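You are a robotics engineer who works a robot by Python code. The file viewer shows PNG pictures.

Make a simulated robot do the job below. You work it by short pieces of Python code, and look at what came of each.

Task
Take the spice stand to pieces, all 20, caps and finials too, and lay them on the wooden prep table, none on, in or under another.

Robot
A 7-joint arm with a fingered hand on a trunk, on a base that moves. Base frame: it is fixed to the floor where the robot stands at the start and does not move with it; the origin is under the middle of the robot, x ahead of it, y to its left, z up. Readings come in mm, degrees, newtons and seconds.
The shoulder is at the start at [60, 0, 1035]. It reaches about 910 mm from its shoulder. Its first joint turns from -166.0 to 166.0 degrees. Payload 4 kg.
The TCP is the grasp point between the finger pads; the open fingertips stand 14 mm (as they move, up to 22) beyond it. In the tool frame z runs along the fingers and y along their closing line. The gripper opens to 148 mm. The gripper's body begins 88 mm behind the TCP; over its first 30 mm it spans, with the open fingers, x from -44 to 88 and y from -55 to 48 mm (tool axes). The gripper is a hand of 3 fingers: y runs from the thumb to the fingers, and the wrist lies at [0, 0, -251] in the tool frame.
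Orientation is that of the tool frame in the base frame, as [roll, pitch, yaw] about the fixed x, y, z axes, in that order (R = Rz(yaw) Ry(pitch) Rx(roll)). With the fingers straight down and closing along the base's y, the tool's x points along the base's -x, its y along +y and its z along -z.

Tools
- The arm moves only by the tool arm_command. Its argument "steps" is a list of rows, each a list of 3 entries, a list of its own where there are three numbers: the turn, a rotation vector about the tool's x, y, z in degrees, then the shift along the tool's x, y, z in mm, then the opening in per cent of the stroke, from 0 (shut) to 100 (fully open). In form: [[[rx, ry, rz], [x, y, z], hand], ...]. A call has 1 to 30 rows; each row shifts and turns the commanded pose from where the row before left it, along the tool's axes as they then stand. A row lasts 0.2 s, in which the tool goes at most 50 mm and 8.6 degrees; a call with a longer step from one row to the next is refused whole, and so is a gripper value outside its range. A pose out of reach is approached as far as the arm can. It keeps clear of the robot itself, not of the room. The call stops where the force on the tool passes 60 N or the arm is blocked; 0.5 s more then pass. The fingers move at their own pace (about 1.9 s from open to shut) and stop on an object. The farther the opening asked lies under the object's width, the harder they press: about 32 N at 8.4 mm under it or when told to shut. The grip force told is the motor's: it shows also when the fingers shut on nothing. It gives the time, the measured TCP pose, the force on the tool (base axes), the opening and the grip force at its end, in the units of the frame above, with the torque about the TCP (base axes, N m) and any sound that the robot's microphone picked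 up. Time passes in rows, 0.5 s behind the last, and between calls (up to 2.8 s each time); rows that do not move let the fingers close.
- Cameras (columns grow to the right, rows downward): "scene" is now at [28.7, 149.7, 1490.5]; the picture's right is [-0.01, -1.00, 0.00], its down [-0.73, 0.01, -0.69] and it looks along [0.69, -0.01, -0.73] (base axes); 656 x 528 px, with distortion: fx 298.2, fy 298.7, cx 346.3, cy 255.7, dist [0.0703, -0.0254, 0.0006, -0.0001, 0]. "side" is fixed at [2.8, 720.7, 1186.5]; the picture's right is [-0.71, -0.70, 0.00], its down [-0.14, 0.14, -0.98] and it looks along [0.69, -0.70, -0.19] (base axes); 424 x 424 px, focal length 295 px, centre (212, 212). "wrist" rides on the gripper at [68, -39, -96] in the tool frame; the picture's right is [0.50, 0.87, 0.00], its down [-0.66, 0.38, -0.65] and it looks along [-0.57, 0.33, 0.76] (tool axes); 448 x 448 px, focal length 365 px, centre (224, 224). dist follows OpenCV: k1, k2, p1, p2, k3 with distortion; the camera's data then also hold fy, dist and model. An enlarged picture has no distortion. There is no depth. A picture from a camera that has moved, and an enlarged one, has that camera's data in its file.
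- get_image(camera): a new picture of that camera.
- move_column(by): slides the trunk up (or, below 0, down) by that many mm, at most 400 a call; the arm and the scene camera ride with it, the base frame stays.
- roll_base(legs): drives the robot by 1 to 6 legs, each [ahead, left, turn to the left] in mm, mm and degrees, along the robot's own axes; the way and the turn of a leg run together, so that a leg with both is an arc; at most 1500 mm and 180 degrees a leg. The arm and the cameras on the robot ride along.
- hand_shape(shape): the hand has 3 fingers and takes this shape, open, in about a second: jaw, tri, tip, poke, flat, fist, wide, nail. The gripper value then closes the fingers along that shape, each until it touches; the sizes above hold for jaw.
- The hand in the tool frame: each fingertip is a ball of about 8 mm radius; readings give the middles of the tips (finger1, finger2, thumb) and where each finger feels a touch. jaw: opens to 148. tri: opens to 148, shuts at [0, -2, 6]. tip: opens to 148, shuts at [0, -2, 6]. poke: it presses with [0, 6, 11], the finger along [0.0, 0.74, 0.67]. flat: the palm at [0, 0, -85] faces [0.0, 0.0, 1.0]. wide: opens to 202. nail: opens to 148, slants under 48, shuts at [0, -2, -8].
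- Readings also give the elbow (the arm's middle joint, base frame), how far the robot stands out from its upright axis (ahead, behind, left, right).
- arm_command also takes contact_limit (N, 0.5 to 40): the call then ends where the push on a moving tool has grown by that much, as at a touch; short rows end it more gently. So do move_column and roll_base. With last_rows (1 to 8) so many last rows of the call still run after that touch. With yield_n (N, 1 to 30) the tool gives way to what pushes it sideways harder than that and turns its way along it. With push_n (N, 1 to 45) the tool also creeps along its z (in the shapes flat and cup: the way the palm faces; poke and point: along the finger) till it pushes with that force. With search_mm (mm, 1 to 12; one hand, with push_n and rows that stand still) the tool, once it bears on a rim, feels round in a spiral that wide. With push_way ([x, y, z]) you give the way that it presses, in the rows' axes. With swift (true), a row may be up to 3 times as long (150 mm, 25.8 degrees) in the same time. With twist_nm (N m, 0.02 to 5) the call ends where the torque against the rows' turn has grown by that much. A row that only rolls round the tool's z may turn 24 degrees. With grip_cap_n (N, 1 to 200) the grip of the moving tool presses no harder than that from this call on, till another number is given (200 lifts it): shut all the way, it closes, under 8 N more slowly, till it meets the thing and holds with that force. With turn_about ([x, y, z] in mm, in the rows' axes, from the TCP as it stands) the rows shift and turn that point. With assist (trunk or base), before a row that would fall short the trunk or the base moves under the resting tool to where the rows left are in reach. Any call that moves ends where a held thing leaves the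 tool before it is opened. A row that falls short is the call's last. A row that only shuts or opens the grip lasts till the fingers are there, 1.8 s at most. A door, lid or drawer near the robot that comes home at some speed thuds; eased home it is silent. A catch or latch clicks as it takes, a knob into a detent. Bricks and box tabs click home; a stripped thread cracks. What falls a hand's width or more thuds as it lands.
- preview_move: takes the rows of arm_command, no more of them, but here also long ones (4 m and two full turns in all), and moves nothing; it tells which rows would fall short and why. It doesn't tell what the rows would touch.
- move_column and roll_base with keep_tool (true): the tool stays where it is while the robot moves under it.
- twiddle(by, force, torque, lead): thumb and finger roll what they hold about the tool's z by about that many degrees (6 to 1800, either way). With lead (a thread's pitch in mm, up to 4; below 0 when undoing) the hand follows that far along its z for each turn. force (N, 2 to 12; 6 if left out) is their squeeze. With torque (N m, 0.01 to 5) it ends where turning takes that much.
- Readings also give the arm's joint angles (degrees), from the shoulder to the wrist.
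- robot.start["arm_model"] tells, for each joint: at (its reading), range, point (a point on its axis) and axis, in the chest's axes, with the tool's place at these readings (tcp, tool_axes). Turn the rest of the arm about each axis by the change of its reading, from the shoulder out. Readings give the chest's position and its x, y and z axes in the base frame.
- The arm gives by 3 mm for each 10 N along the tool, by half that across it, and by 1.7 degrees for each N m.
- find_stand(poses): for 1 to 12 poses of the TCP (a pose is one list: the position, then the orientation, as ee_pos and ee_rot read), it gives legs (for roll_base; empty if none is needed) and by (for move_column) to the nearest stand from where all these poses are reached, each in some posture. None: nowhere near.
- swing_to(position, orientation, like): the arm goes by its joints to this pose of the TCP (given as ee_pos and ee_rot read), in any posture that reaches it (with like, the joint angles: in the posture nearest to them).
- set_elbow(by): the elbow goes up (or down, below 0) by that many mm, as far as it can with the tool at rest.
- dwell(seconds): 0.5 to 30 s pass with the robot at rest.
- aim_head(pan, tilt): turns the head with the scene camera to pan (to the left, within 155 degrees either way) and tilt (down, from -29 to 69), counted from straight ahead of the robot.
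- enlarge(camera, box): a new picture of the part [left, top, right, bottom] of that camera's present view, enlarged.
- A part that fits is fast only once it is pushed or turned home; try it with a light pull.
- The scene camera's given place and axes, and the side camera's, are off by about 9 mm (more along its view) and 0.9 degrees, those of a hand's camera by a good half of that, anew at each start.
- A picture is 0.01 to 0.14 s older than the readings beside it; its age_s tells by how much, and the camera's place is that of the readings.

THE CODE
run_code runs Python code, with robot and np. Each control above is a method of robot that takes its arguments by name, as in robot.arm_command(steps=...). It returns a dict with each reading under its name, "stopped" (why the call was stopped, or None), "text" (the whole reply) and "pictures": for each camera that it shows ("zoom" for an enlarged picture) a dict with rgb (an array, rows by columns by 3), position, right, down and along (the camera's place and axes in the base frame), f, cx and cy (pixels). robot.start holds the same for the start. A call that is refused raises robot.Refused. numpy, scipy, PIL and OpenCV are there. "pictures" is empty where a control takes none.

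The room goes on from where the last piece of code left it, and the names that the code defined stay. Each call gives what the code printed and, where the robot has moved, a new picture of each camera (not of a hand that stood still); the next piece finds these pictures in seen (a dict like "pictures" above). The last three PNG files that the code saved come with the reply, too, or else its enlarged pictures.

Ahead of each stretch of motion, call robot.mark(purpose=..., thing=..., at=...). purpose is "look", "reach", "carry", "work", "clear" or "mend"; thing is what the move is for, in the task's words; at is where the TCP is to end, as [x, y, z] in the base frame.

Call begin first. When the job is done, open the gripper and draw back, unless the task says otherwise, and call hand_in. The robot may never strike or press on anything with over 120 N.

Request:
begin()

```text
The code runs in /workdir/runs/start0.
time: 0.0
ee_pos: [249.5, -227.2, 1166.8]
ee_rot: [-180.0, 0.0, 180.0]
wrist_force: [0.1, -0.5, -0.9]
moment: [0.0, 0.04, -0.02]
finger_gap: 148.0
gripper_force: 0.1
shape: jaw
fingertips: [[70.4, 41.6, 5.9], [-70.1, 40.8, 6.3], [-0.5, -82.6, 6.0]]
joint angles: [-17.8, -19.8, -49.5, 99.1, -15.0, 93.9, -121.0]
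elbow: [-17.4, -53.9, 1358.9]
trunk travel left (down, up): [-470.0, 120.0]
robot x, y, heading: [0.4, 3.5, 0.1]
stands out: [333.0, 285.0, 329.0, 319.0]
chest position: [1.1, -0.2, 1036.3]
chest axes: [[1.0, 0.0, 0.0], [0.0, 1.0, 0.0], [0.0, 0.0, 1.0]]
head pan, tilt: [-0.8, 46.7]
at 0 s; pictures: scene, wrist, side
```

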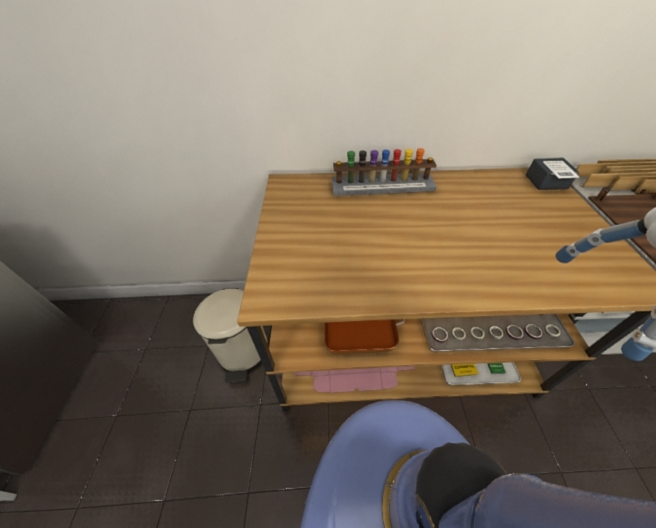

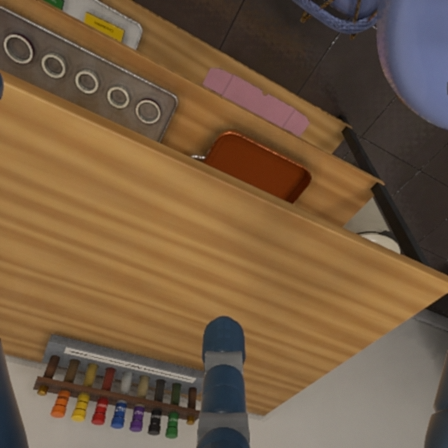

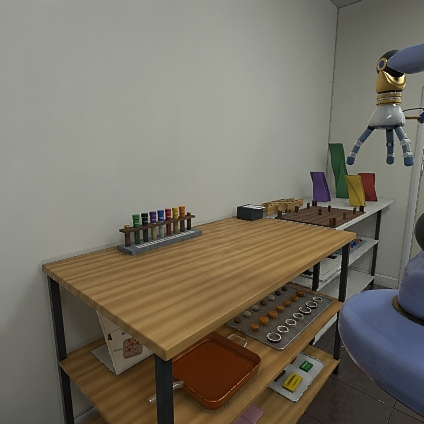

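```python
print(robot.start.keys())
print(robot.start["arm_model"])
for k,v in robot.start['pictures'].items():
    print(k,{a:b for a,b in v.items() if a!='rgb'})
from PIL import Image
r=robot.enlarge(camera="scene",box=[325,125,445,215]); Z1=r['pictures']['zoom']; Image.fromarray(Z1['rgb']).save('z1.png')
r=robot.enlarge(camera="side",box=[110,185,210,275]); Z2=r['pictures']['zoom']; Image.fromarray(Z2['rgb']).save('z2.png')
r=robot.enlarge(camera="wrist",box=[20,300,220,448]); Z3=r['pictures']['zoom']; Image.fromarray(Z3['rgb']).save('z3.png')
for Z in (Z1,Z2,Z3): print({a:b for a,b in Z.items() if a!='rgb'},Z['rgb'].shape)
```

```text
dict_keys(['stopped', 'text', 'time', 'ee_pos', 'ee_rot', 'wrist_force', 'moment', 'finger_gap', 'gripper_force', 'shape', 'fingertips', 'joint angles', 'elbow', 'trunk travel left (down, up)', 'robot x, y, heading', 'stands out', 'chest position', 'chest axes', 'head pan, tilt', 'pictures', 'arm_model'])
{'at': [-17.82, -19.83, -49.55, 99.11, -14.99, 93.93, -121.04], 'range': [[-164.0, 164.0], [-84.0, 118.0], [-147.0, 147.0], [2.0, 147.0], [-164.0, 164.0], [-115.0, 115.0], [-172.0, 172.0]], 'point': [[60.0, 0.0, -161.7], [60.0, 0.0, 0.2], [27.4, -10.5, 95.2], [-18.9, -54.6, 324.9], [62.6, -114.7, 367.1], [250.6, -227.8, 382.2], [250.6, -227.8, 312.2]], 'axis': [[0.0, 0.0, -1.0], [-0.306, 0.952, 0.0], [-0.3229, -0.1038, 0.9407], [0.483, 0.8367, 0.2581], [0.8547, -0.5145, 0.0683], [0.5157, 0.8568, 0.0001], [-0.0001, 0.0002, -1.0]], 'slides': [False, False, False, False, False, False, False], 'tcp': [250.5, -227.8, 131.5], 'tool_axes': [[-1.0, 0.0002, 0.0001], [0.0002, 1.0, 0.0002], [-0.0001, 0.0002, -1.0]]}
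scene {'position': array([  28.7,  149.7, 1490.5]), 'right': array([-0.0145, -0.9999,  0.    ]), 'down': array([-0.7271,  0.0105, -0.6864]), 'along': array([ 0.6864, -0.01  , -0.7272]), 'f': 298.2, 'cx': 346.3, 'cy': 255.7, 'fy': 298.7, 'dist': array([ 0.0703, -0.0254,  0.0006, -0.0001,  0.    ]), 'model': 'radial', 'age_s': 0.024}
wrist {'position': array([ 183.1, -268.4, 1262. ]), 'right': array([-0.4997,  0.8662,  0.0021]), 'down': array([0.6562, 0.377 , 0.6537]), 'along': array([ 0.5655,  0.328 , -0.7567]), 'f': 365.4, 'cx': 224.0, 'cy': 224.0, 'age_s': 0.039}
side {'position': array([   2.8,  720.7, 1186.5]), 'right': array([-0.7136, -0.7006,  0.    ]), 'down': array([-0.1358,  0.1383, -0.981 ]), 'along': array([ 0.6873, -0.7   , -0.1939]), 'f': 295.1, 'cx': 212.0, 'cy': 212.0, 'age_s': 0.027}
{'position': array([  28.7,  149.7, 1490.5]), 'right': array([-0.0145, -0.9999,  0.    ]), 'down': array([-0.7271,  0.0105, -0.6864]), 'along': array([ 0.6864, -0.01  , -0.7272]), 'f': 1641.7, 'cx': 117.0, 'cy': 729.5, 'age_s': 0.024} (527, 656, 3)
{'position': array([   2.8,  720.7, 1186.5]), 'right': array([-0.7136, -0.7006,  0.    ]), 'down': array([-0.1358,  0.1383, -0.981 ]), 'along': array([ 0.6873, -0.7   , -0.1939]), 'f': 1251.1, 'cx': 432.5, 'cy': 135.7, 'age_s': 0.027} (424, 424, 3)
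{'position': array([ 183.1, -268.4, 1262. ]), 'right': array([-0.4997,  0.8662,  0.0021]), 'down': array([0.6562, 0.377 , 0.6537]), 'along': array([ 0.5655,  0.328 , -0.7567]), 'f': 818.5, 'cx': 457.0, 'cy': -53.8, 'age_s': 0.039} (448, 448, 3)
at 0 s; pictures: z1.png, z2.png, z3.png
```

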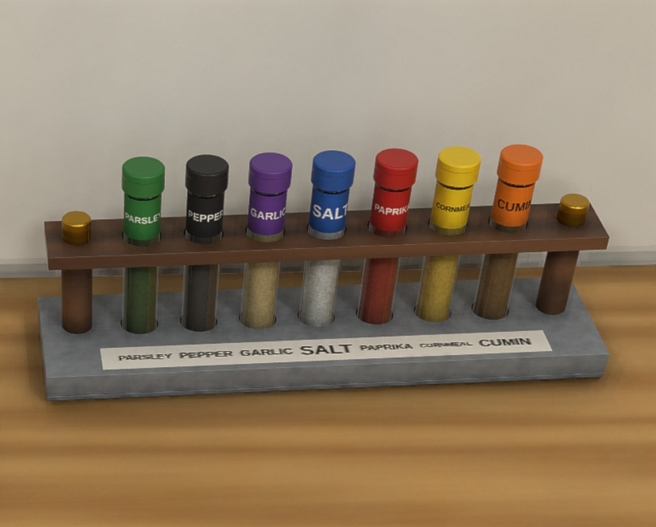

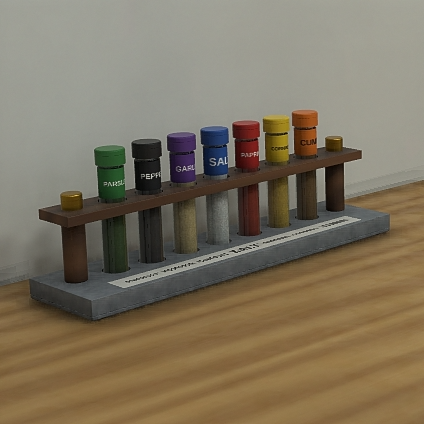

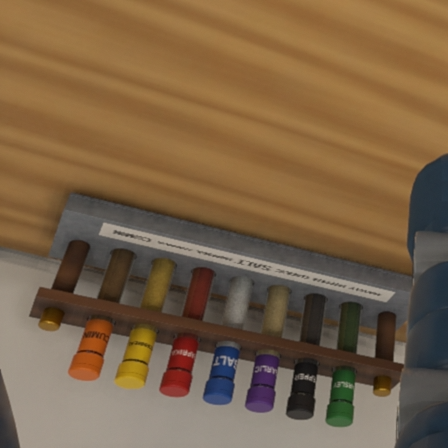

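```python
r=robot.enlarge(camera="scene",box=[328,140,388,200]); Z4=r['pictures']['zoom']; Image.fromarray(Z4['rgb']).save('z1.png')
r=robot.enlarge(camera="scene",box=[382,140,442,200]); Z5=r['pictures']['zoom']; Image.fromarray(Z5['rgb']).save('z2.png')
r=robot.enlarge(camera="side",box=[112,205,167,260]); Z6=r['pictures']['zoom']; Image.fromarray(Z6['rgb']).resize((848,848),Image.LANCZOS).save('z3.png')
for Z in (Z4,Z5,Z6): print({a:b for a,b in Z.items() if a!='rgb'},Z['rgb'].shape)
```

```text
{'position': array([  28.7,  149.7, 1490.5]), 'right': array([-0.0145, -0.9999,  0.    ]), 'down': array([-0.7271,  0.0105, -0.6864]), 'along': array([ 0.6864, -0.01  , -0.7272]), 'f': 2663.4, 'cx': 223.7, 'cy': 1022.4, 'age_s': 0.024} (527, 656, 3)
{'position': array([  28.7,  149.7, 1490.5]), 'right': array([-0.0145, -0.9999,  0.    ]), 'down': array([-0.7271,  0.0105, -0.6864]), 'along': array([ 0.6864, -0.01  , -0.7272]), 'f': 2652.3, 'cx': -251.0, 'cy': 1017.4, 'age_s': 0.024} (527, 656, 3)
{'position': array([   2.8,  720.7, 1186.5]), 'right': array([-0.7136, -0.7006,  0.    ]), 'down': array([-0.1358,  0.1383, -0.981 ]), 'along': array([ 0.6873, -0.7   , -0.1939]), 'f': 2274.8, 'cx': 770.9, 'cy': 54.0, 'age_s': 0.027} (424, 424, 3)
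at 0 s; pictures: z1.png, z2.png, z3.png
```

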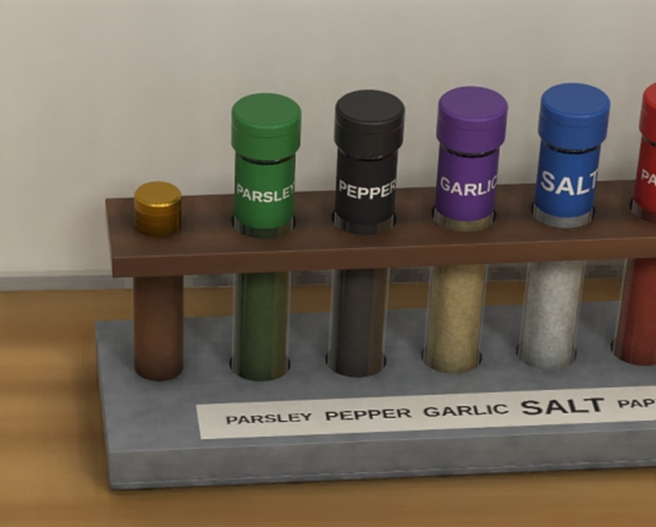

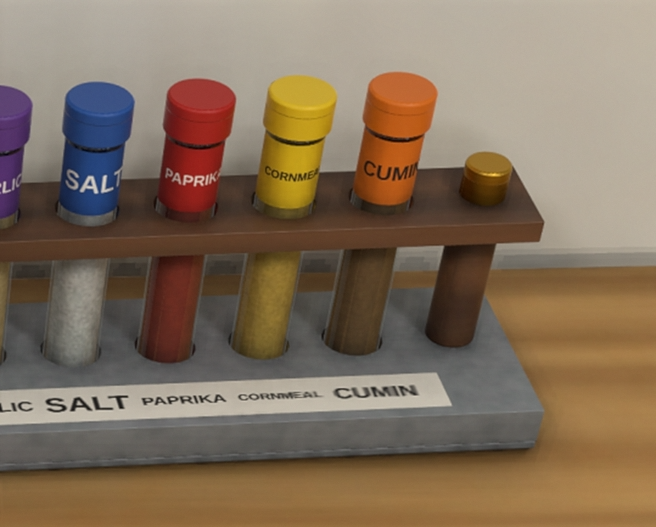

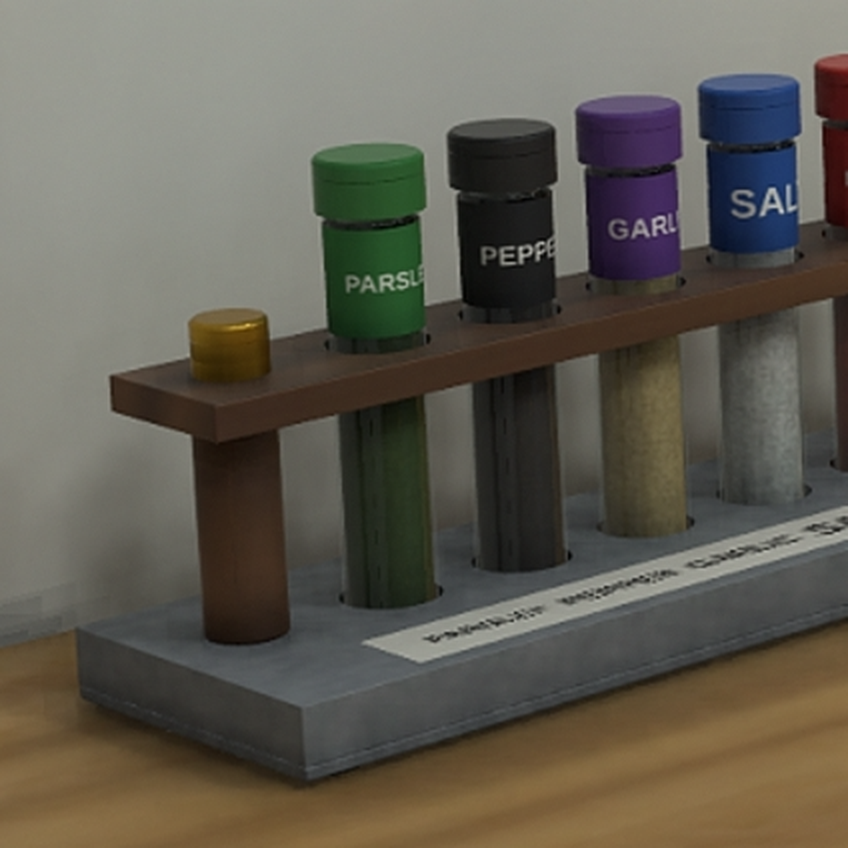

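```python
import cv2
def ray(P,u,v):
    if 'dist' in P and P.get('dist') is not None and np.any(P['dist']):
        K=np.array([[P['f'],0,P['cx']],[0,P.get('fy',P['f']),P['cy']],[0,0,1]])
        x,y=cv2.undistortPoints(np.array([[[u,v]]],float),K,np.array(P['dist']))[0,0]
    else:
        x,y=(u-P['cx'])/P['f'],(v-P['cy'])/P['f']
    d=np.array(P['along'])+x*np.array(P['right'])+y*np.array(P['down'])
    return np.array(P['position'],float),d/np.linalg.norm(d)
def tri(obs):
    A=np.zeros((3,3));b=np.zeros(3);rs=[]
    for P,u,v in obs:
        o,d=ray(P,u,v);M=np.eye(3)-np.outer(d,d);A+=M;b+=M@o;rs.append((o,M))
    p=np.linalg.solve(A,b)
    return p,[round(float(np.linalg.norm(M@(p-o))),1) for o,M in rs]
def onz(P,u,v,z):
    o,d=ray(P,u,v);return o+d*(z-o[2])/d[2]
def proj(P,p):
    q=np.array(p,float)-P['position'];x,y,z=q@P['right'],q@P['down'],q@P['along']
    x/=z;y/=z
    if 'dist' in P:
        k1,k2,p1,p2,k3=P['dist'];r2=x*x+y*y;s=1+k1*r2+k2*r2*r2
        x,y=x*s+2*p1*x*y+p2*(r2+2*x*x),y*s+p1*(r2+2*y*y)+2*p2*x*y
    return np.array([P['cx']+P['f']*x,P['cy']+P.get('fy',P['f'])*y])
np.set_printoptions(precision=1,suppress=True)
names=['finL','green','black','purple','blue','red','yellow','orange','finR']
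a=[(76,217),(143.5,165),(207,163),(270,160.5),(334,158.5),(396,157),(459,155),(521,153),(574,200)]
b=[(70.5,193.5),(109,149),(146,142),(181,135),(214,129),(246,123.5),(276,117.5),(305,112),(333.5,138)]
c=[(382,390),(340,419),(300,411),(260,404),(218,396),(175,388),(130,380),(84,371),(49,325)]
for n,p,q,s in zip(names,a,b,c):
    print(n,tri([(Z1,*p),(Z2,*q),(Z3,*s)]),tri([(Z1,*p),(Z2,*q)])[0],tri([(Z1,*p),(Z3,*s)])[0])
print('base FL top',tri([(Z1,45,376),(Z2,92,300)]))
print('base FL bot',tri([(Z1,48,400),(Z2,93,320)]))
print('base FR top',tri([(Z1,609,353),(Z2,390,214),(Z3,68,207)]))
print('base FR bot',tri([(Z1,604,378),(Z2,389,231),(Z3,73,193)]))
print('base BL top',tri([(Z1,37,297),(Z2,29,278)]))
print('rail FL top',tri([(Z1,48,258),(Z2,68,218)]))
print('rail FL bot',tri([(Z1,49,269),(Z2,68,227)]))
print('rail BL top',tri([(Z1,44,222),(Z2,38,209)]))
print('rail FR top',tri([(Z1,608,238),(Z2,362,150)]))
S0=robot.start['pictures']
print('table FL',tri([(S0['scene'],238,321),(S0['side'],166,349)]))
print('table BL',tri([(S0['scene'],269,174),(S0['side'],43,264)]))
```

```text
finL (array([1056.4,  148.1,  904.5]), [16.8, 8.9, 9.5]) [1030.3  158.6  918.3] [1110.6  164.5  879.5]
green (array([1059.8,  102.6,  940.4]), [16.3, 8.8, 9.0]) [1034.8  113.7  952.8] [1112.7  116.2  918.2]
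black (array([1063.3,   59. ,  939.8]), [16.8, 8.9, 9.7]) [1036.5   71.9  953.1] [1120.    70.8  915.6]
purple (array([1065.6,   16. ,  940.2]), [16.9, 8.9, 9.9]) [1038.3   30.3  953.8] [1124.2   25.6  915.1]
blue (array([1069.3,  -27.7,  939.6]), [16.7, 8.7, 9.9]) [1041.9  -12.2  953.3] [1128.8  -20.7  913.9]
red (array([1071.8,  -70.9,  939.1]), [17.1, 8.9, 10.1]) [1043.1  -53.5  953.3] [1134.9  -66.3  912. ]
yellow (array([1075.3, -114.6,  938.9]), [17.1, 8.8, 10.3]) [1045.8  -95.5  953.5] [1140.6 -112.9  910.7]
orange (array([1078.2, -158.2,  938.6]), [17.5, 8.8, 10.8]) [1047.4 -136.9  953.9] [1147.6 -159.6  908.3]
finR (array([1081.6, -202.9,  902.2]), [17.3, 8.6, 10.4]) [1050.6 -180.1  918.1] [1152.7 -207.6  868.8]
base FL top (array([964. , 181. , 836.9]), [10.0, 10.0])
base FL bot (array([965.4, 179.8, 817.1]), [9.3, 9.3])
base FR top (array([1015.6, -230.3,  818.3]), [16.9, 8.0, 11.0])
base FR bot (array([1017.7, -231. ,  798.3]), [15.4, 7.5, 9.2])
base BL top (array([1063.2,  188.2,  836.7]), [9.8, 9.8])
rail FL top (array([1003.3,  177.5,  903.6]), [9.6, 9.6])
rail FL bot (array([1004.6,  177.2,  894.8]), [9.4, 9.4])
rail BL top (array([1050.4,  181. ,  903.8]), [9.2, 9.2])
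rail FR top (array([1025.4, -200.6,  904.4]), [7.7, 7.7])
table FL (array([434.5, 417.4, 813.8]), [6.8, 6.8])
table BL (array([1109.6,  443.4,  819. ]), [11.7, 11.7])
at 0 s; pictures: none, as the robot has not moved
```

```python
from scipy.spatial.transform import Rotation as Rot
def rpy(R): return Rot.from_matrix(R).as_euler('xyz',degrees=True)
def Rm(e): return Rot.from_euler('xyz',e,degrees=True).as_matrix()
R0=Rm([180,0,180]);print(R0)
for tilt in (0,30,45,60,75,90):
    R=Rot.from_euler('y',-tilt,degrees=True).as_matrix()@R0
    try:
        r=robot.find_stand(poses=[[1040,0,945,*rpy(R)]])
        print(tilt,R[:,2],r['text'])
    except Exception as e: print(tilt,e)
print(robot.start['text'])
r=robot.enlarge(camera="side",box=[212,0,424,424]); Image.fromarray(r['pictures']['zoom']['rgb']).resize((848,848),Image.LANCZOS).save('z1.png')
r=robot.enlarge(camera="side",box=[330,80,424,180]); ZH=r['pictures']['zoom']; Image.fromarray(ZH['rgb']).resize((848,848),Image.LANCZOS).save('z2.png')
r=robot.enlarge(camera="scene",box=[530,190,656,370]); ZH2=r['pictures']['zoom']; Image.fromarray(ZH2['rgb']).save('z3.png')
```

```text
[[-1.  0.  0.]
 [ 0.  1.  0.]
 [ 0.  0. -1.]]
0 [ 0.  0. -1.] legs: None
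by: None
30 [ 0.5  0.  -0.9] legs: None
by: None
45 [ 0.7  0.  -0.7] legs: None
by: None
60 [ 0.9  0.  -0.5] legs: [[150.0, 0.0, 0.0]]
by: 0.0
75 [ 1.   0.  -0.3] legs: [[150.0, 0.0, 0.0]]
by: 0.0
solution.py:74: UserWarning: Gimbal lock detected. Setting third angle to zero since it is not possible to uniquely determine all angles.
90 [ 1.  0. -0.] legs: [[150.0, 0.0, 0.0]]
by: -100.0
time: 0.0
ee_pos: [249.5, -227.2, 1166.8]
ee_rot: [-180.0, 0.0, 180.0]
wrist_force: [0.1, -0.5, -0.9]
moment: [0.0, 0.04, -0.02]
finger_gap: 148.0
gripper_force: 0.1
shape: jaw
fingertips: [[70.4, 41.6, 5.9], [-70.1, 40.8, 6.3], [-0.5, -82.6, 6.0]]
joint angles: [-17.8, -19.8, -49.5, 99.1, -15.0, 93.9, -121.0]
elbow: [-17.4, -53.9, 1358.9]
trunk travel left (down, up): [-470.0, 120.0]
robot x, y, heading: [0.4, 3.5, 0.1]
stands out: [333.0, 285.0, 329.0, 319.0]
chest position: [1.1, -0.2, 1036.3]
chest axes: [[1.0, 0.0, 0.0], [0.0, 1.0, 0.0], [0.0, 0.0, 1.0]]
head pan, tilt: [-0.8, 46.7]
at 0 s; pictures: scene, wrist, side, z1.png, z2.png, z3.png
```

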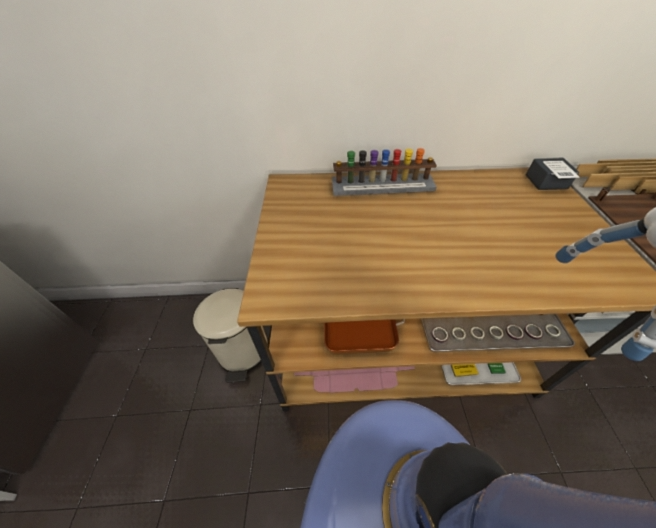

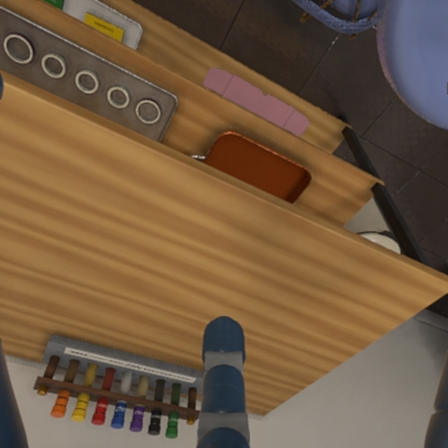

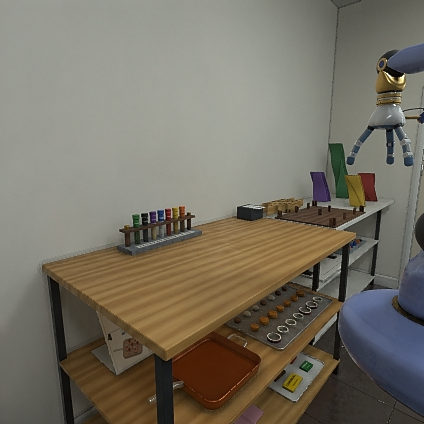

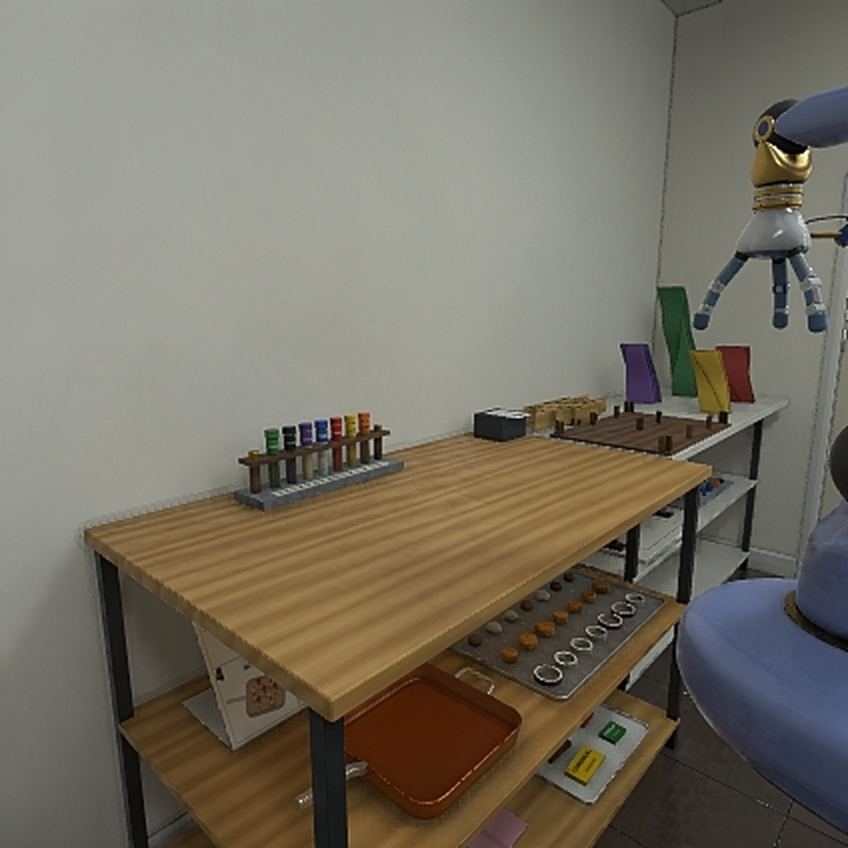

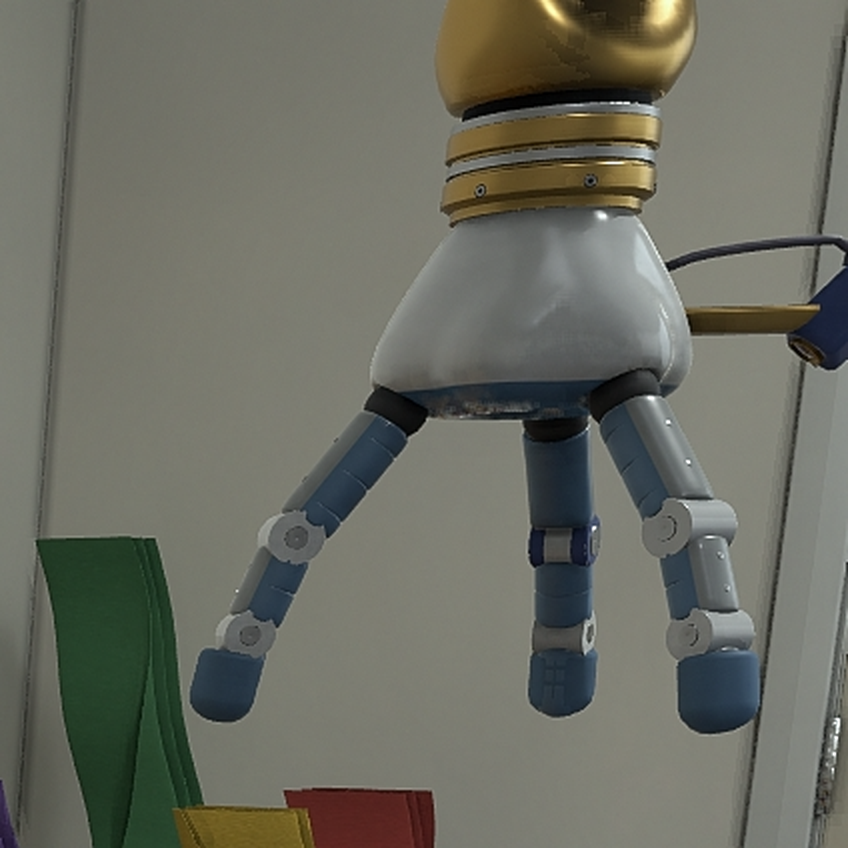

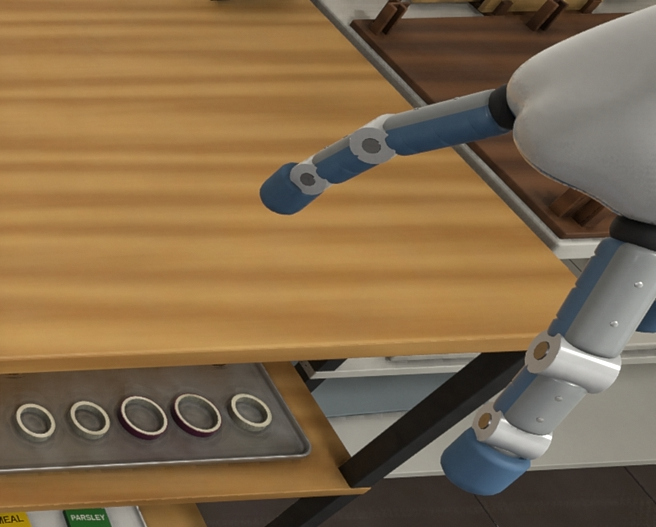

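```python
import warnings; warnings.filterwarnings('ignore')
for x in (700,750,800,850,875,900,925,950,1000):
    r=robot.find_stand(poses=[[x,0,900,180,0,180]]); print(x,r['text'].replace('\n',' '))
for x in (-900,-1200):
    r=robot.find_stand(poses=[[x,0,900,180,0,180]]); print(x,r['text'].replace('\n',' '))
for y in (150,-180):
  for x in (1000,1040):
    for tilt in (20,30,40,50):
        R=Rot.from_euler('y',-tilt,degrees=True).as_matrix()@R0
        r=robot.find_stand(poses=[[x,y,900,*rpy(R)]]); print(x,y,tilt,r['text'].replace('\n',' '))
for Z in (ZH,ZH2): print({a:b for a,b in Z.items() if a!='rgb'},Z['rgb'].shape)
```

```text
700 legs: [[150.0, 0.0, 0.0]] by: 0.0
750 legs: [[150.0, 0.0, 0.0]] by: 100.0
800 legs: [[150.0, 0.0, 0.0]] by: 100.0
850 legs: None by: None
875 legs: None by: None
900 legs: None by: None
925 legs: None by: None
950 legs: None by: None
1000 legs: None by: None
-900 legs: [[-450.0, 0.0, 0.0]] by: 0.0
-1200 legs: [[-750.0, 0.0, 0.0]] by: 0.0
1000 150 20 legs: None by: None
1000 150 30 legs: None by: None
1000 150 40 legs: [[150.0, 150.0, 0.0]] by: 100.0
1000 150 50 legs: [[150.0, 75.0, 0.0]] by: 0.0
1040 150 20 legs: None by: None
1040 150 30 legs: None by: None
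1040 150 40 legs: None by: None
1040 150 50 legs: None by: None
1000 -180 20 legs: None by: None
1000 -180 30 legs: None by: None
1000 -180 40 legs: None by: None
1000 -180 50 legs: [[150.0, -150.0, 0.0]] by: 0.0
1040 -180 20 legs: None by: None
1040 -180 30 legs: None by: None
1040 -180 40 legs: None by: None
1040 -180 50 legs: None by: None
{'position': array([   2.8,  720.7, 1186.5]), 'right': array([-0.7, -0.7,  0. ]), 'down': array([-0.1,  0.1, -1. ]), 'along': array([ 0.7, -0.7, -0.2]), 'f': 1251.1, 'cx': -474.9, 'cy': 559.7, 'age_s': 0.027} (424, 424, 3)
{'position': array([  28.7,  149.7, 1490.5]), 'right': array([-0., -1.,  0.]), 'down': array([-0.7,  0. , -0.7]), 'along': array([ 0.7, -0. , -0.7]), 'f': 899.0, 'cx': -354.3, 'cy': 193.2, 'age_s': 0.024} (527, 656, 3)
at 0 s; pictures: scene, wrist, side
```

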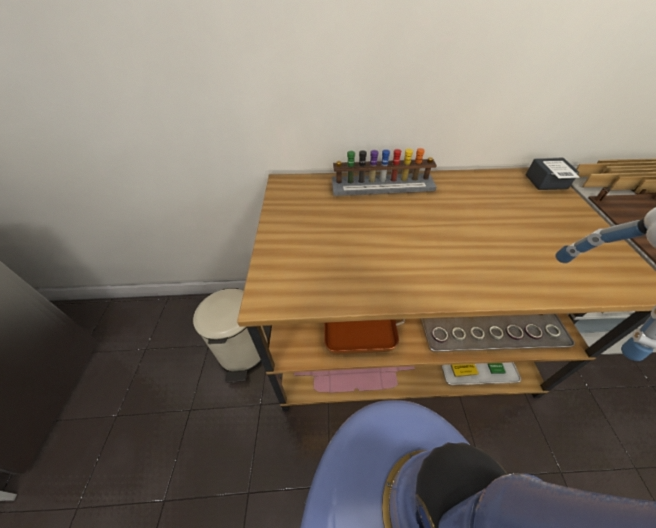

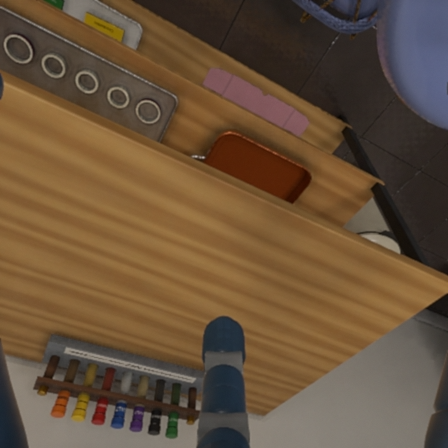

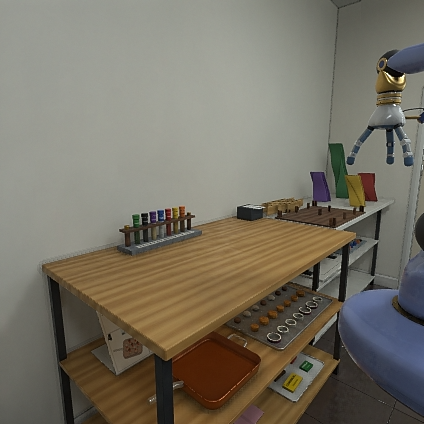

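```python
np.set_printoptions(precision=2,suppress=True)
def zoom(cam,c,w,size=None):
    box=[int(round(c[0]-w/2)),int(round(c[1]-w/2)),int(round(c[0]+w/2)),int(round(c[1]+w/2))]
    return robot.enlarge(camera=cam,box=box)['pictures']['zoom']
def sheet(Zs,fn,cols=3,s=400):
    # centre crop of each zoom, s px square, unscaled; returns pictures with shifted centres (sheet coordinates)
    rows=(len(Zs)+cols-1)//cols
    im=np.zeros((rows*s,cols*s,3),np.uint8);out=[]
    for i,Z in enumerate(Zs):
        h,w=Z['rgb'].shape[:2];x0=(w-s)//2;y0=(h-s)//2
        ox,oy=(i%cols)*s,(i//cols)*s
        im[oy:oy+s,ox:ox+s]=Z['rgb'][y0:y0+s,x0:x0+s]
        Q=dict(Z);Q['cx']=Z['cx']-x0+ox;Q['cy']=Z['cy']-y0+oy;out.append(Q)
    Image.fromarray(im).save(fn);return out
A=sheet([zoom('scene',c,90) for c in [(245,322),(269,174),(552,174),(362,345),(445,335),(566,255)]],'z1.png')
B=sheet([zoom('side',c,70) for c in [(166,349),(45,264),(252,211),(235,375),(275,330),(345,235)]],'z2.png')
C=sheet([zoom('wrist',c,100) for c in [(398,275),(264,398),(224,340),(290,185),(145,110),(360,160)]],'z3.png')
```

```text
at 0 s; pictures: z1.png, z2.png, z3.png
```

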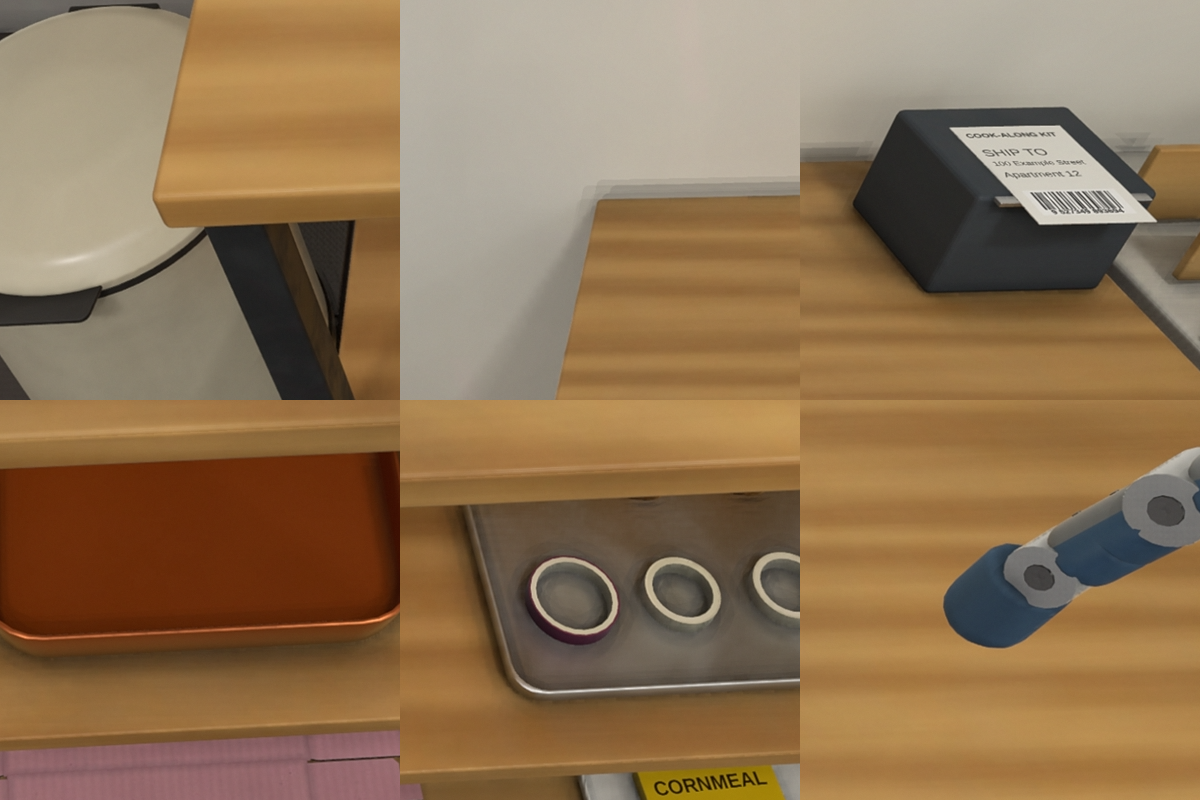

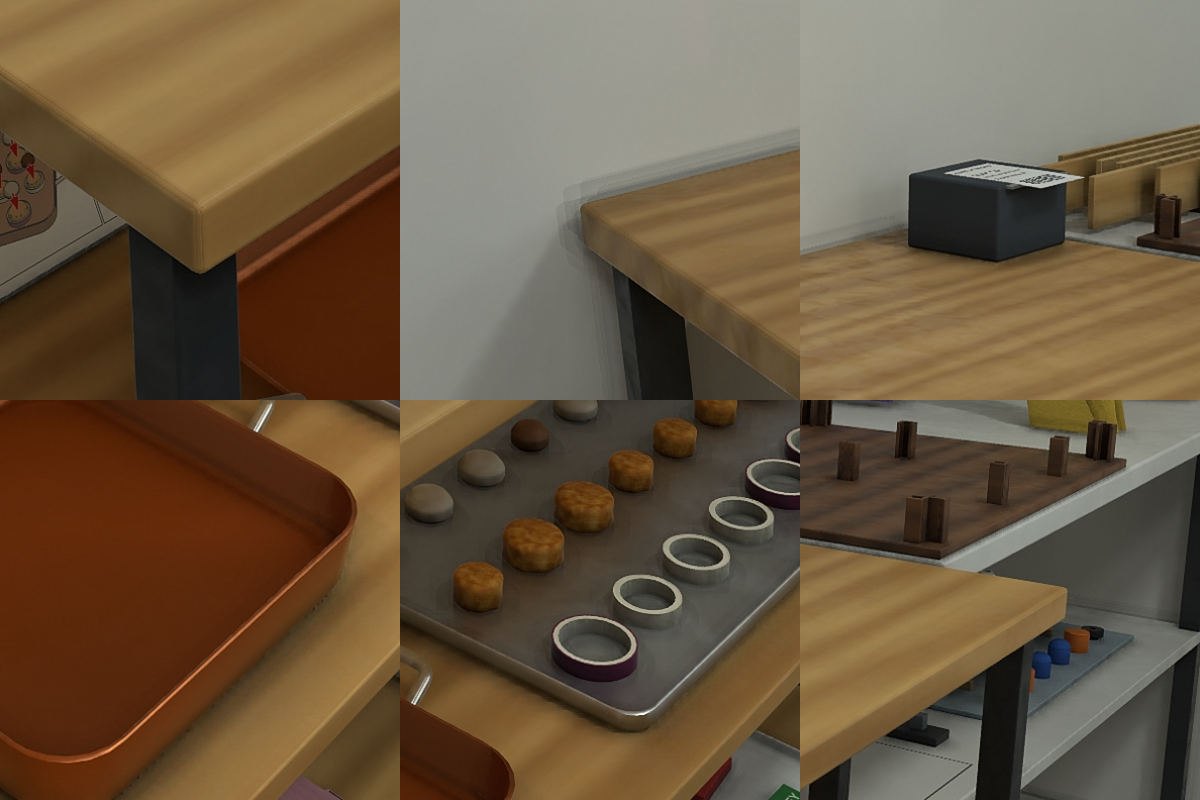

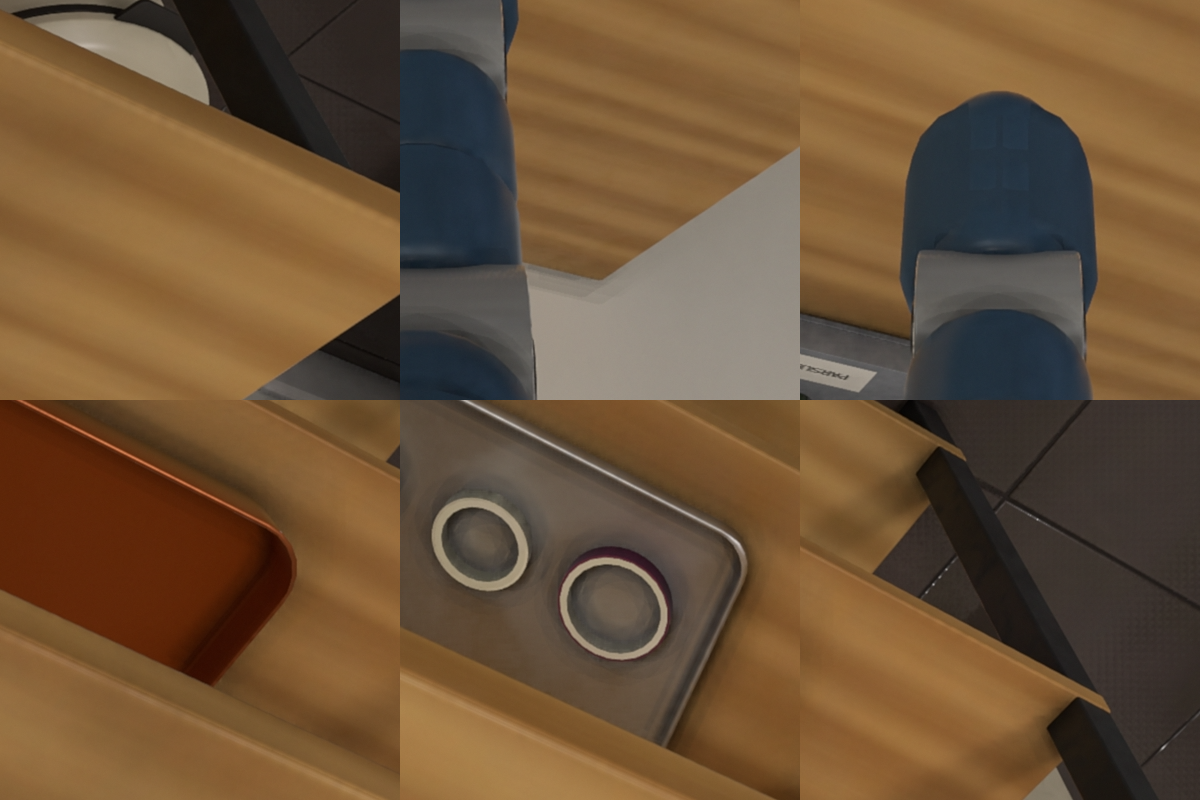

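```python
from scipy.optimize import least_squares
def up(Z,k):
    Q=dict(Z);Q['f']=Z['f']*k;Q['cx']=Z['cx']*k;Q['cy']=Z['cy']*k;return Q
ZHb=up(ZH,2)
OBS=[] # (name,cam,P,u,v,sigma)
def ob(n,cam,P,u,v,s=1.5): OBS.append((n,cam,{k:w for k,w in P.items() if k!='rgb'},u,v,s))
for n,p,q,s in zip(names,a,b,c):
    ob(n,'scene',Z1,*p);ob(n,'side',Z2,*q);ob(n,'wrist',Z3,*s,2.5)
ob('bFL','scene',Z1,45,376,2.5);ob('bFL','side',Z2,92,300)
ob('bBL','scene',Z1,37,297);ob('bBL','side',Z2,29,278)
ob('bFR','scene',Z1,609,353,2.5);ob('bFR','side',Z2,390,214);ob('bFR','wrist',Z3,68,207,3)
ob('rFL','scene',Z1,48,258);ob('rFL','side',Z2,68,218)
ob('rBL','scene',Z1,44,222);ob('rBL','side',Z2,38,209)
ob('rFR','scene',Z1,608,238);ob('rFR','side',Z2,362,150)
ob('tFL','scene',A[0],153,197,3);ob('tFL','side',B[0],200,208,3)
ob('tBL','scene',A[1],597,199);ob('tBL','side',B[1],581,204,2);ob('tBL','wrist',C[1],604,280)
ob('boxFL','scene',A[2],925,292,3);ob('boxFL','side',B[2],998,261,2)
ob('lab','scene',A[2],1157,221);ob('lab','side',B[2],1083,177)
ob('ring1','scene',A[4],573.5,596);ob('ring1','side',B[4],594,640);ob('ring1','wrist',C[4],614,608)
ob('ring2','scene',A[4],683,591);ob('ring2','side',B[4],647,594);ob('ring2','wrist',C[4],480,544)
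ob('tFR','side',B[5],1067,589)
ob('f2','side',ZHb,222,698,4);ob('f1','side',ZHb,718,707,4);ob('th','side',ZHb,560,693,4)
ob('f2','scene',A[5],982,613,6);ob('f1','scene',ZH2,477,468,5)
ob('f2','wrist',C[2],1000,170,15)
FIX={'f1':np.array([179.1,-185.6,1160.9]),'f2':np.array([319.6,-186.4,1160.5]),'th':np.array([250,-309.8,1160.8])}
def corr(P,e):
    # e: 3 rot (deg, camera axes), 3 trans (mm, camera axes)
    M=np.array([P['right'],P['down'],P['along']],float).T
    U,_,Vt=np.linalg.svd(M);M=U@Vt
    M2=M@Rot.from_rotvec(np.radians(e[:3])).as_matrix()
    Q=dict(P);Q['position']=np.array(P['position'])+M@e[3:6];Q['right'],Q['down'],Q['along']=M2.T;return Q
cams=['scene','side','wrist'];SIG={'scene':(0.6,7),'side':(0.6,7),'wrist':(0.35,4)}
def BA(OBS,FIX,extra=None):
    pn=sorted({o[0] for o in OBS if o[0] not in FIX})
    p0=[]
    for n in pn:
        oo=[(o[2],o[3],o[4]) for o in OBS if o[0]==n]
        p0.append(tri(oo)[0] if len(oo)>1 else onz(*oo[0],815))
    x0=np.concatenate([np.zeros(18),np.ravel(p0)])
    def un(x): 
        return {c:x[6*i:6*i+6] for i,c in enumerate(cams)},{**{n:x[18+3*i:21+3*i] for i,n in enumerate(pn)},**FIX}
    def f(x):
        E,Pt=un(x);r=[]
        for n,cam,P,u,v,s in OBS: r+=list((proj(corr(P,E[cam]),Pt[n])-[u,v])/s)
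        for cc in cams: r+=list(E[cc][:3]/SIG[cc][0])+list(E[cc][3:]/SIG[cc][1])
        if extra: r+=extra(Pt)
        return np.array(r)
    s=least_squares(f,x0,loss='soft_l1',f_scale=2)
    cov=np.linalg.inv(s.jac.T@s.jac);sd=np.sqrt(np.diag(cov))
    E,Pt=un(s.x);return E,Pt,un(sd),s
def ex(Pt):
    r=[(Pt[n][2]-Pt['blue'][2])/0.5 for n in names[1:8]]
    r+=[(Pt['finL'][2]-Pt['finR'][2])/0.5,(Pt['bFL'][2]-Pt['bFR'][2])/1,(Pt['bFL'][2]-Pt['bBL'][2])/1]
    r+=[(Pt[n][2]-Pt['tFL'][2])/1.5 for n in ('tBL','tFR','boxFL')]
    return r
E,Pt,(Es,Ps),s=BA(OBS,FIX,ex)
print(E,s.cost)
for n in Pt: print(n,Pt[n],Ps[n] if n not in FIX else '')
print([(o[0],o[1],np.round(s.fun[2*i:2*i+2],1)) for i,o in enumerate(OBS) if np.abs(s.fun[2*i:2*i+2]).max()>1.5])
```

```text
{'scene': array([-0.36,  0.85,  0.14, 11.57,  5.61,  5.34]), 'side': array([-0.28,  0.28,  0.22,  2.92, -5.21,  7.03]), 'wrist': array([ 0.08, -0.24, -0.2 ,  2.77,  0.7 , -0.48])} 13.43851930706687
bBL [1076.87  162.78  821.61] [7.7  4.29 3.76]
bFL [976.97 155.84 821.67] [6.9  4.08 3.7 ]
bFR [ 999.42 -239.46  821.52] [7.14 4.3  3.7 ]
black [1047.11   46.18  940.91] [6.96 3.79 3.03]
blue [1052.39  -39.26  940.91] [6.99 3.74 3.  ]
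boxFL [ 996.73 -633.04  800.48] [8.65 7.93 3.73]
finL [1042.13  133.78  904.95] [7.11 4.   3.29]
finR [1062.04 -211.18  904.9 ] [7.47 4.16 3.29]
green [1044.82   88.79  940.92] [6.95 3.86 3.03]
lab [ 969.75 -732.67  871.54] [8.86 9.04 3.85]
orange [1059.08 -166.92  940.88] [7.18 3.92 3.02]
purple [1049.71    3.77  940.98] [6.99 3.75 3.02]
rBL [1062.64  156.08  890.22] [7.61 4.18 3.7 ]
rFL [1014.69  153.01  890.56] [7.08 4.01 3.58]
rFR [1036.41 -231.94  890.49] [7.86 4.45 3.7 ]
red [1054.04  -81.4   940.89] [7.06 3.76 3.02]
ring1 [ 581.94 -242.7   446.68] [4.16 3.37 5.56]
ring2 [ 584.23 -314.6   446.59] [4.22 3.66 5.61]
tBL [1131.92  423.87  800.31] [8.69 5.47 4.02]
tFL [439.79 400.67 800.27] [3.32 4.17 3.6 ]
tFR [ 472.1  -776.08  800.27] [ 5.5 14.5  3.9]
yellow [1056.79 -124.35  940.89] [7.11 3.82 3.02]
f1 [ 179.1 -185.6 1160.9] 
f2 [ 319.6 -186.4 1160.5] 
th [ 250.  -309.8 1160.8] 
[('f2', 'side', array([ 2., -0.])), ('f1', 'scene', array([-1.9, -0.5]))]
at 0 s; pictures: none, as the robot has not moved
```

```python
LOG=[]
def show(r,keys=('stopped','time','ee_pos','ee_rot','wrist_force','moment','finger_gap','gripper_force','fingertips','joint angles')):
    print({k:r.get(k) for k in keys})
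robot.mark(purpose="reach",thing="spice stand",at=[390,-267,1167])
r=robot.roll_base(legs=[[138,-40,0]]);print(r['text']);last=r
```

```text
time: 1.9
ee_pos: [393.0, -269.1, 1165.8]
ee_rot: [-180.0, 0.0, 179.9]
wrist_force: [0.1, -0.1, 0.7]
moment: [0.01, 0.02, -0.01]
finger_gap: 148.0
gripper_force: 0.0
shape: jaw
fingertips: [[70.4, 41.6, 5.9], [-70.1, 40.8, 6.3], [-0.5, -82.6, 6.0]]
joint angles: [-17.8, -19.8, -49.6, 99.1, -15.0, 93.9, -121.0]
elbow: [124.7, -95.8, 1358.0]
trunk travel left (down, up): [-470.0, 120.0]
robot x, y, heading: [138.4, -37.1, 0.1]
stands out: [333.0, 312.0, 329.0, 319.0]
chest position: [142.7, -40.7, 1034.4]
chest axes: [[1.0, -0.0018, 0.0001], [0.0018, 1.0, 0.0], [-0.0001, 0.0, 1.0]]
head pan, tilt: [-0.8, 46.7]
at 2 s; pictures: scene, wrist, side
```

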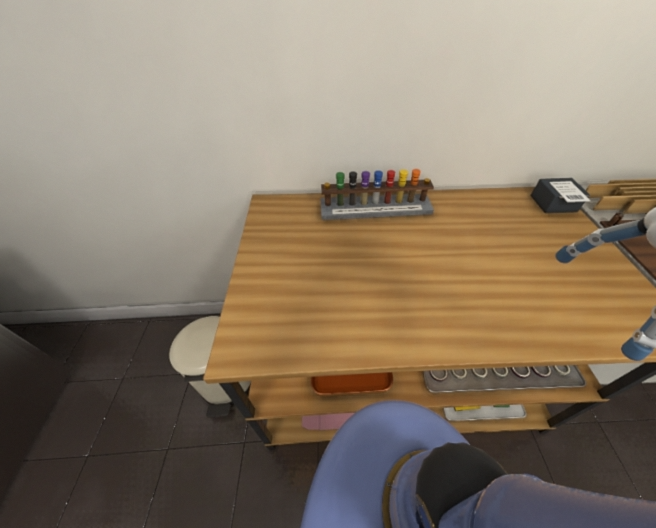

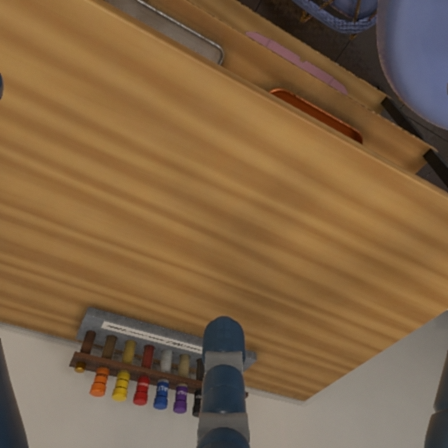

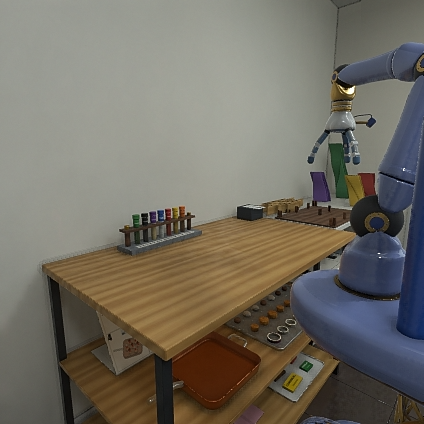

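```python
from scipy.spatial.transform import Slerp
from scipy.interpolate import interp1d
for k,v in seen.items(): print(k,v['position'],v['along'])
CP={'p':np.array([392.,-268.3,1166.3]),'R':Rm([180,0,180.0]),'g':100.}
def Rz(a): return Rot.from_euler('z',a,degrees=True).as_matrix()
def Ry(a): return Rot.from_euler('y',a,degrees=True).as_matrix()
def Rx(a): return Rot.from_euler('x',a,degrees=True).as_matrix()
def ang(Ra,Rb): return np.degrees(np.linalg.norm(Rot.from_matrix(Ra.T@Rb).as_rotvec()))
def torows(poses,start=None):
    s=start or CP;p,R=s['p'],s['R'];rows=[]
    for q,Q,g in poses:
        rows.append([np.degrees(Rot.from_matrix(R.T@Q).as_rotvec()).round(4).tolist(),(R.T@(np.array(q)-p)).round(3).tolist(),float(np.clip(g,0,100))])
        p,R=np.array(q,float),Q
    return rows
def plan(wps,start=None,vmax=45.,wmax=8.,blend=25.,acc=14.,vend=None):
    """wps: list of dict(p,R,g,v,b). Polyline with rounded corners, sampled to rows with eased start and end."""
    s=start or CP
    P=[np.array(s['p'],float)];RR=[s['R']];G=[s['g']];V=[vmax];Bl=[0]
    for w in wps:
        P.append(np.array(w.get('p',P[-1]),float));RR.append(w.get('R',RR[-1]));G.append(w.get('g',G[-1]));V.append(w.get('v',vmax));Bl.append(w.get('b',blend))
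    n=len(P)-1
    L=[max(np.linalg.norm(P[i+1]-P[i]),ang(RR[i],RR[i+1])*vmax/wmax,1e-3) for i in range(n)]
    S=np.concatenate([[0],np.cumsum(L)]);ss=np.linspace(0,S[-1],max(int(S[-1]*2),20))
    PP=interp1d(S,np.array(P),axis=0)(ss);GG=np.interp(ss,S,G)
    sl=Slerp(S,Rot.from_matrix(np.array(RR)))
    for i in range(1,n):
        la,lb=np.linalg.norm(P[i]-P[i-1]),np.linalg.norm(P[i+1]-P[i])
        if la<1e-6 or lb<1e-6 or Bl[i]<=0: continue
        fa,fb=min(Bl[i]/la,0.5),min(Bl[i]/lb,0.5)
        s0,s1=S[i]-fa*L[i-1],S[i]+fb*L[i];A_=P[i]+(P[i-1]-P[i])*fa;B_=P[i]+(P[i+1]-P[i])*fb
        m=(ss>s0)&(ss<s1);t=np.interp(ss[m],[s0,S[i],s1],[0,.5,1])[:,None]
        PP[m]=(1-t)**2*A_+2*t*(1-t)*P[i]+t**2*B_
    seg=np.clip(np.searchsorted(S,ss,side='right'),1,n);vv=np.array(V,float)[seg];ds=ss[1]-ss[0]
    # local geometric speed limit
    dp=np.linalg.norm(np.gradient(PP,ss,axis=0),axis=1);vv=np.minimum(vv,48/np.maximum(dp,1e-6))
    vv[0]=min(vv[0],acc*0.5);vv[-1]=min(vv[-1],vend or acc*0.3)
    for i in range(1,len(ss)): vv[i]=min(vv[i],np.sqrt(vv[i-1]**2+2*acc*ds))
    for i in range(len(ss)-2,-1,-1): vv[i]=min(vv[i],np.sqrt(vv[i+1]**2+2*acc*ds))
    T=np.concatenate([[0],np.cumsum(2*ds/(vv[1:]+vv[:-1]))]);N=max(int(np.ceil(T[-1])),1)
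    sr=np.clip(np.interp(np.arange(1,N+1)*T[-1]/N,T,ss),0,S[-1])
    Pq=interp1d(ss,PP,axis=0,fill_value='extrapolate')(sr);Rq=sl(sr).as_matrix();Gq=np.interp(sr,ss,GG)
    return [(Pq[i],Rq[i],Gq[i]) for i in range(N)]
def meas(r): return np.array(r['ee_pos'],float),Rm(r['ee_rot'])
def run(poses,quiet=False,**kw):
    global last
    k=int(np.ceil(len(poses)/30));sz=int(np.ceil(len(poses)/k))
    for i in range(0,len(poses),sz):
        ch=poses[i:i+sz]
        r=robot.arm_command(steps=torows(ch),**kw);last=r
        p,R=meas(r)
        if r['stopped']:
            CP.update(p=p,R=R,g=ch[-1][2]);print('STOPPED',r['stopped']);LOG.append((dict(CP),r));break
        CP.update(p=np.array(ch[-1][0],float),R=ch[-1][1],g=ch[-1][2]);LOG.append((dict(CP),r))
    if not quiet:
        print('t',r['time'],'rows',len(poses),'pos',p,'err',p-CP['p'],'rerr',np.degrees(Rot.from_matrix(R@CP['R'].T).as_rotvec()),'F',r['wrist_force'],'M',r['moment'],'gap',r['finger_gap'],r['gripper_force'],'q',r['joint angles'])
    return r
def prev(poses,start=None):
    rows=torows(poses)
    if len(rows)>30:
        idx=np.unique(np.linspace(0,len(poses)-1,30).astype(int));rows=torows([poses[i] for i in idx])
    r=robot.preview_move(steps=rows);print(len(poses),r['text']);return r
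def Rtilt(t,yaw=0,spin=90): return Rz(yaw)@Ry(-t)@Rz(spin)@R0
Rd=Rtilt(47);print(Rd)
ps=plan([dict(p=[780,-90,1010],R=Rtilt(38,0,80),g=0,b=100),dict(p=[965,-40,880],R=Rd,g=0)])
prev(ps)
prev(ps+plan([dict(p=[1012,-40,825])],start=dict(p=ps[-1][0],R=Rd,g=0)))
```

```text
scene [ 171.   109.5 1490.5] [ 0.69 -0.01 -0.73]
wrist [ 325.  -308.3 1261.8] [ 0.57  0.33 -0.76]
side [   2.8  720.7 1186.5] [ 0.69 -0.7  -0.19]
[[-0.   -0.68  0.73]
 [-1.    0.    0.  ]
 [-0.   -0.73 -0.68]]
19 every row is in reach
fingertips at the last pose, as now bent (base frame): [[942.0, -112.0, 846.0], [943.0, 30.0, 846.0], [1026.0, -41.0, 936.0]]
23 every row is in reach
fingertips at the last pose, as now bent (base frame): [[989.0, -112.0, 791.0], [989.0, 30.0, 791.0], [1073.0, -41.0, 881.0]]
at 2 s; pictures: scene, wrist, side
```

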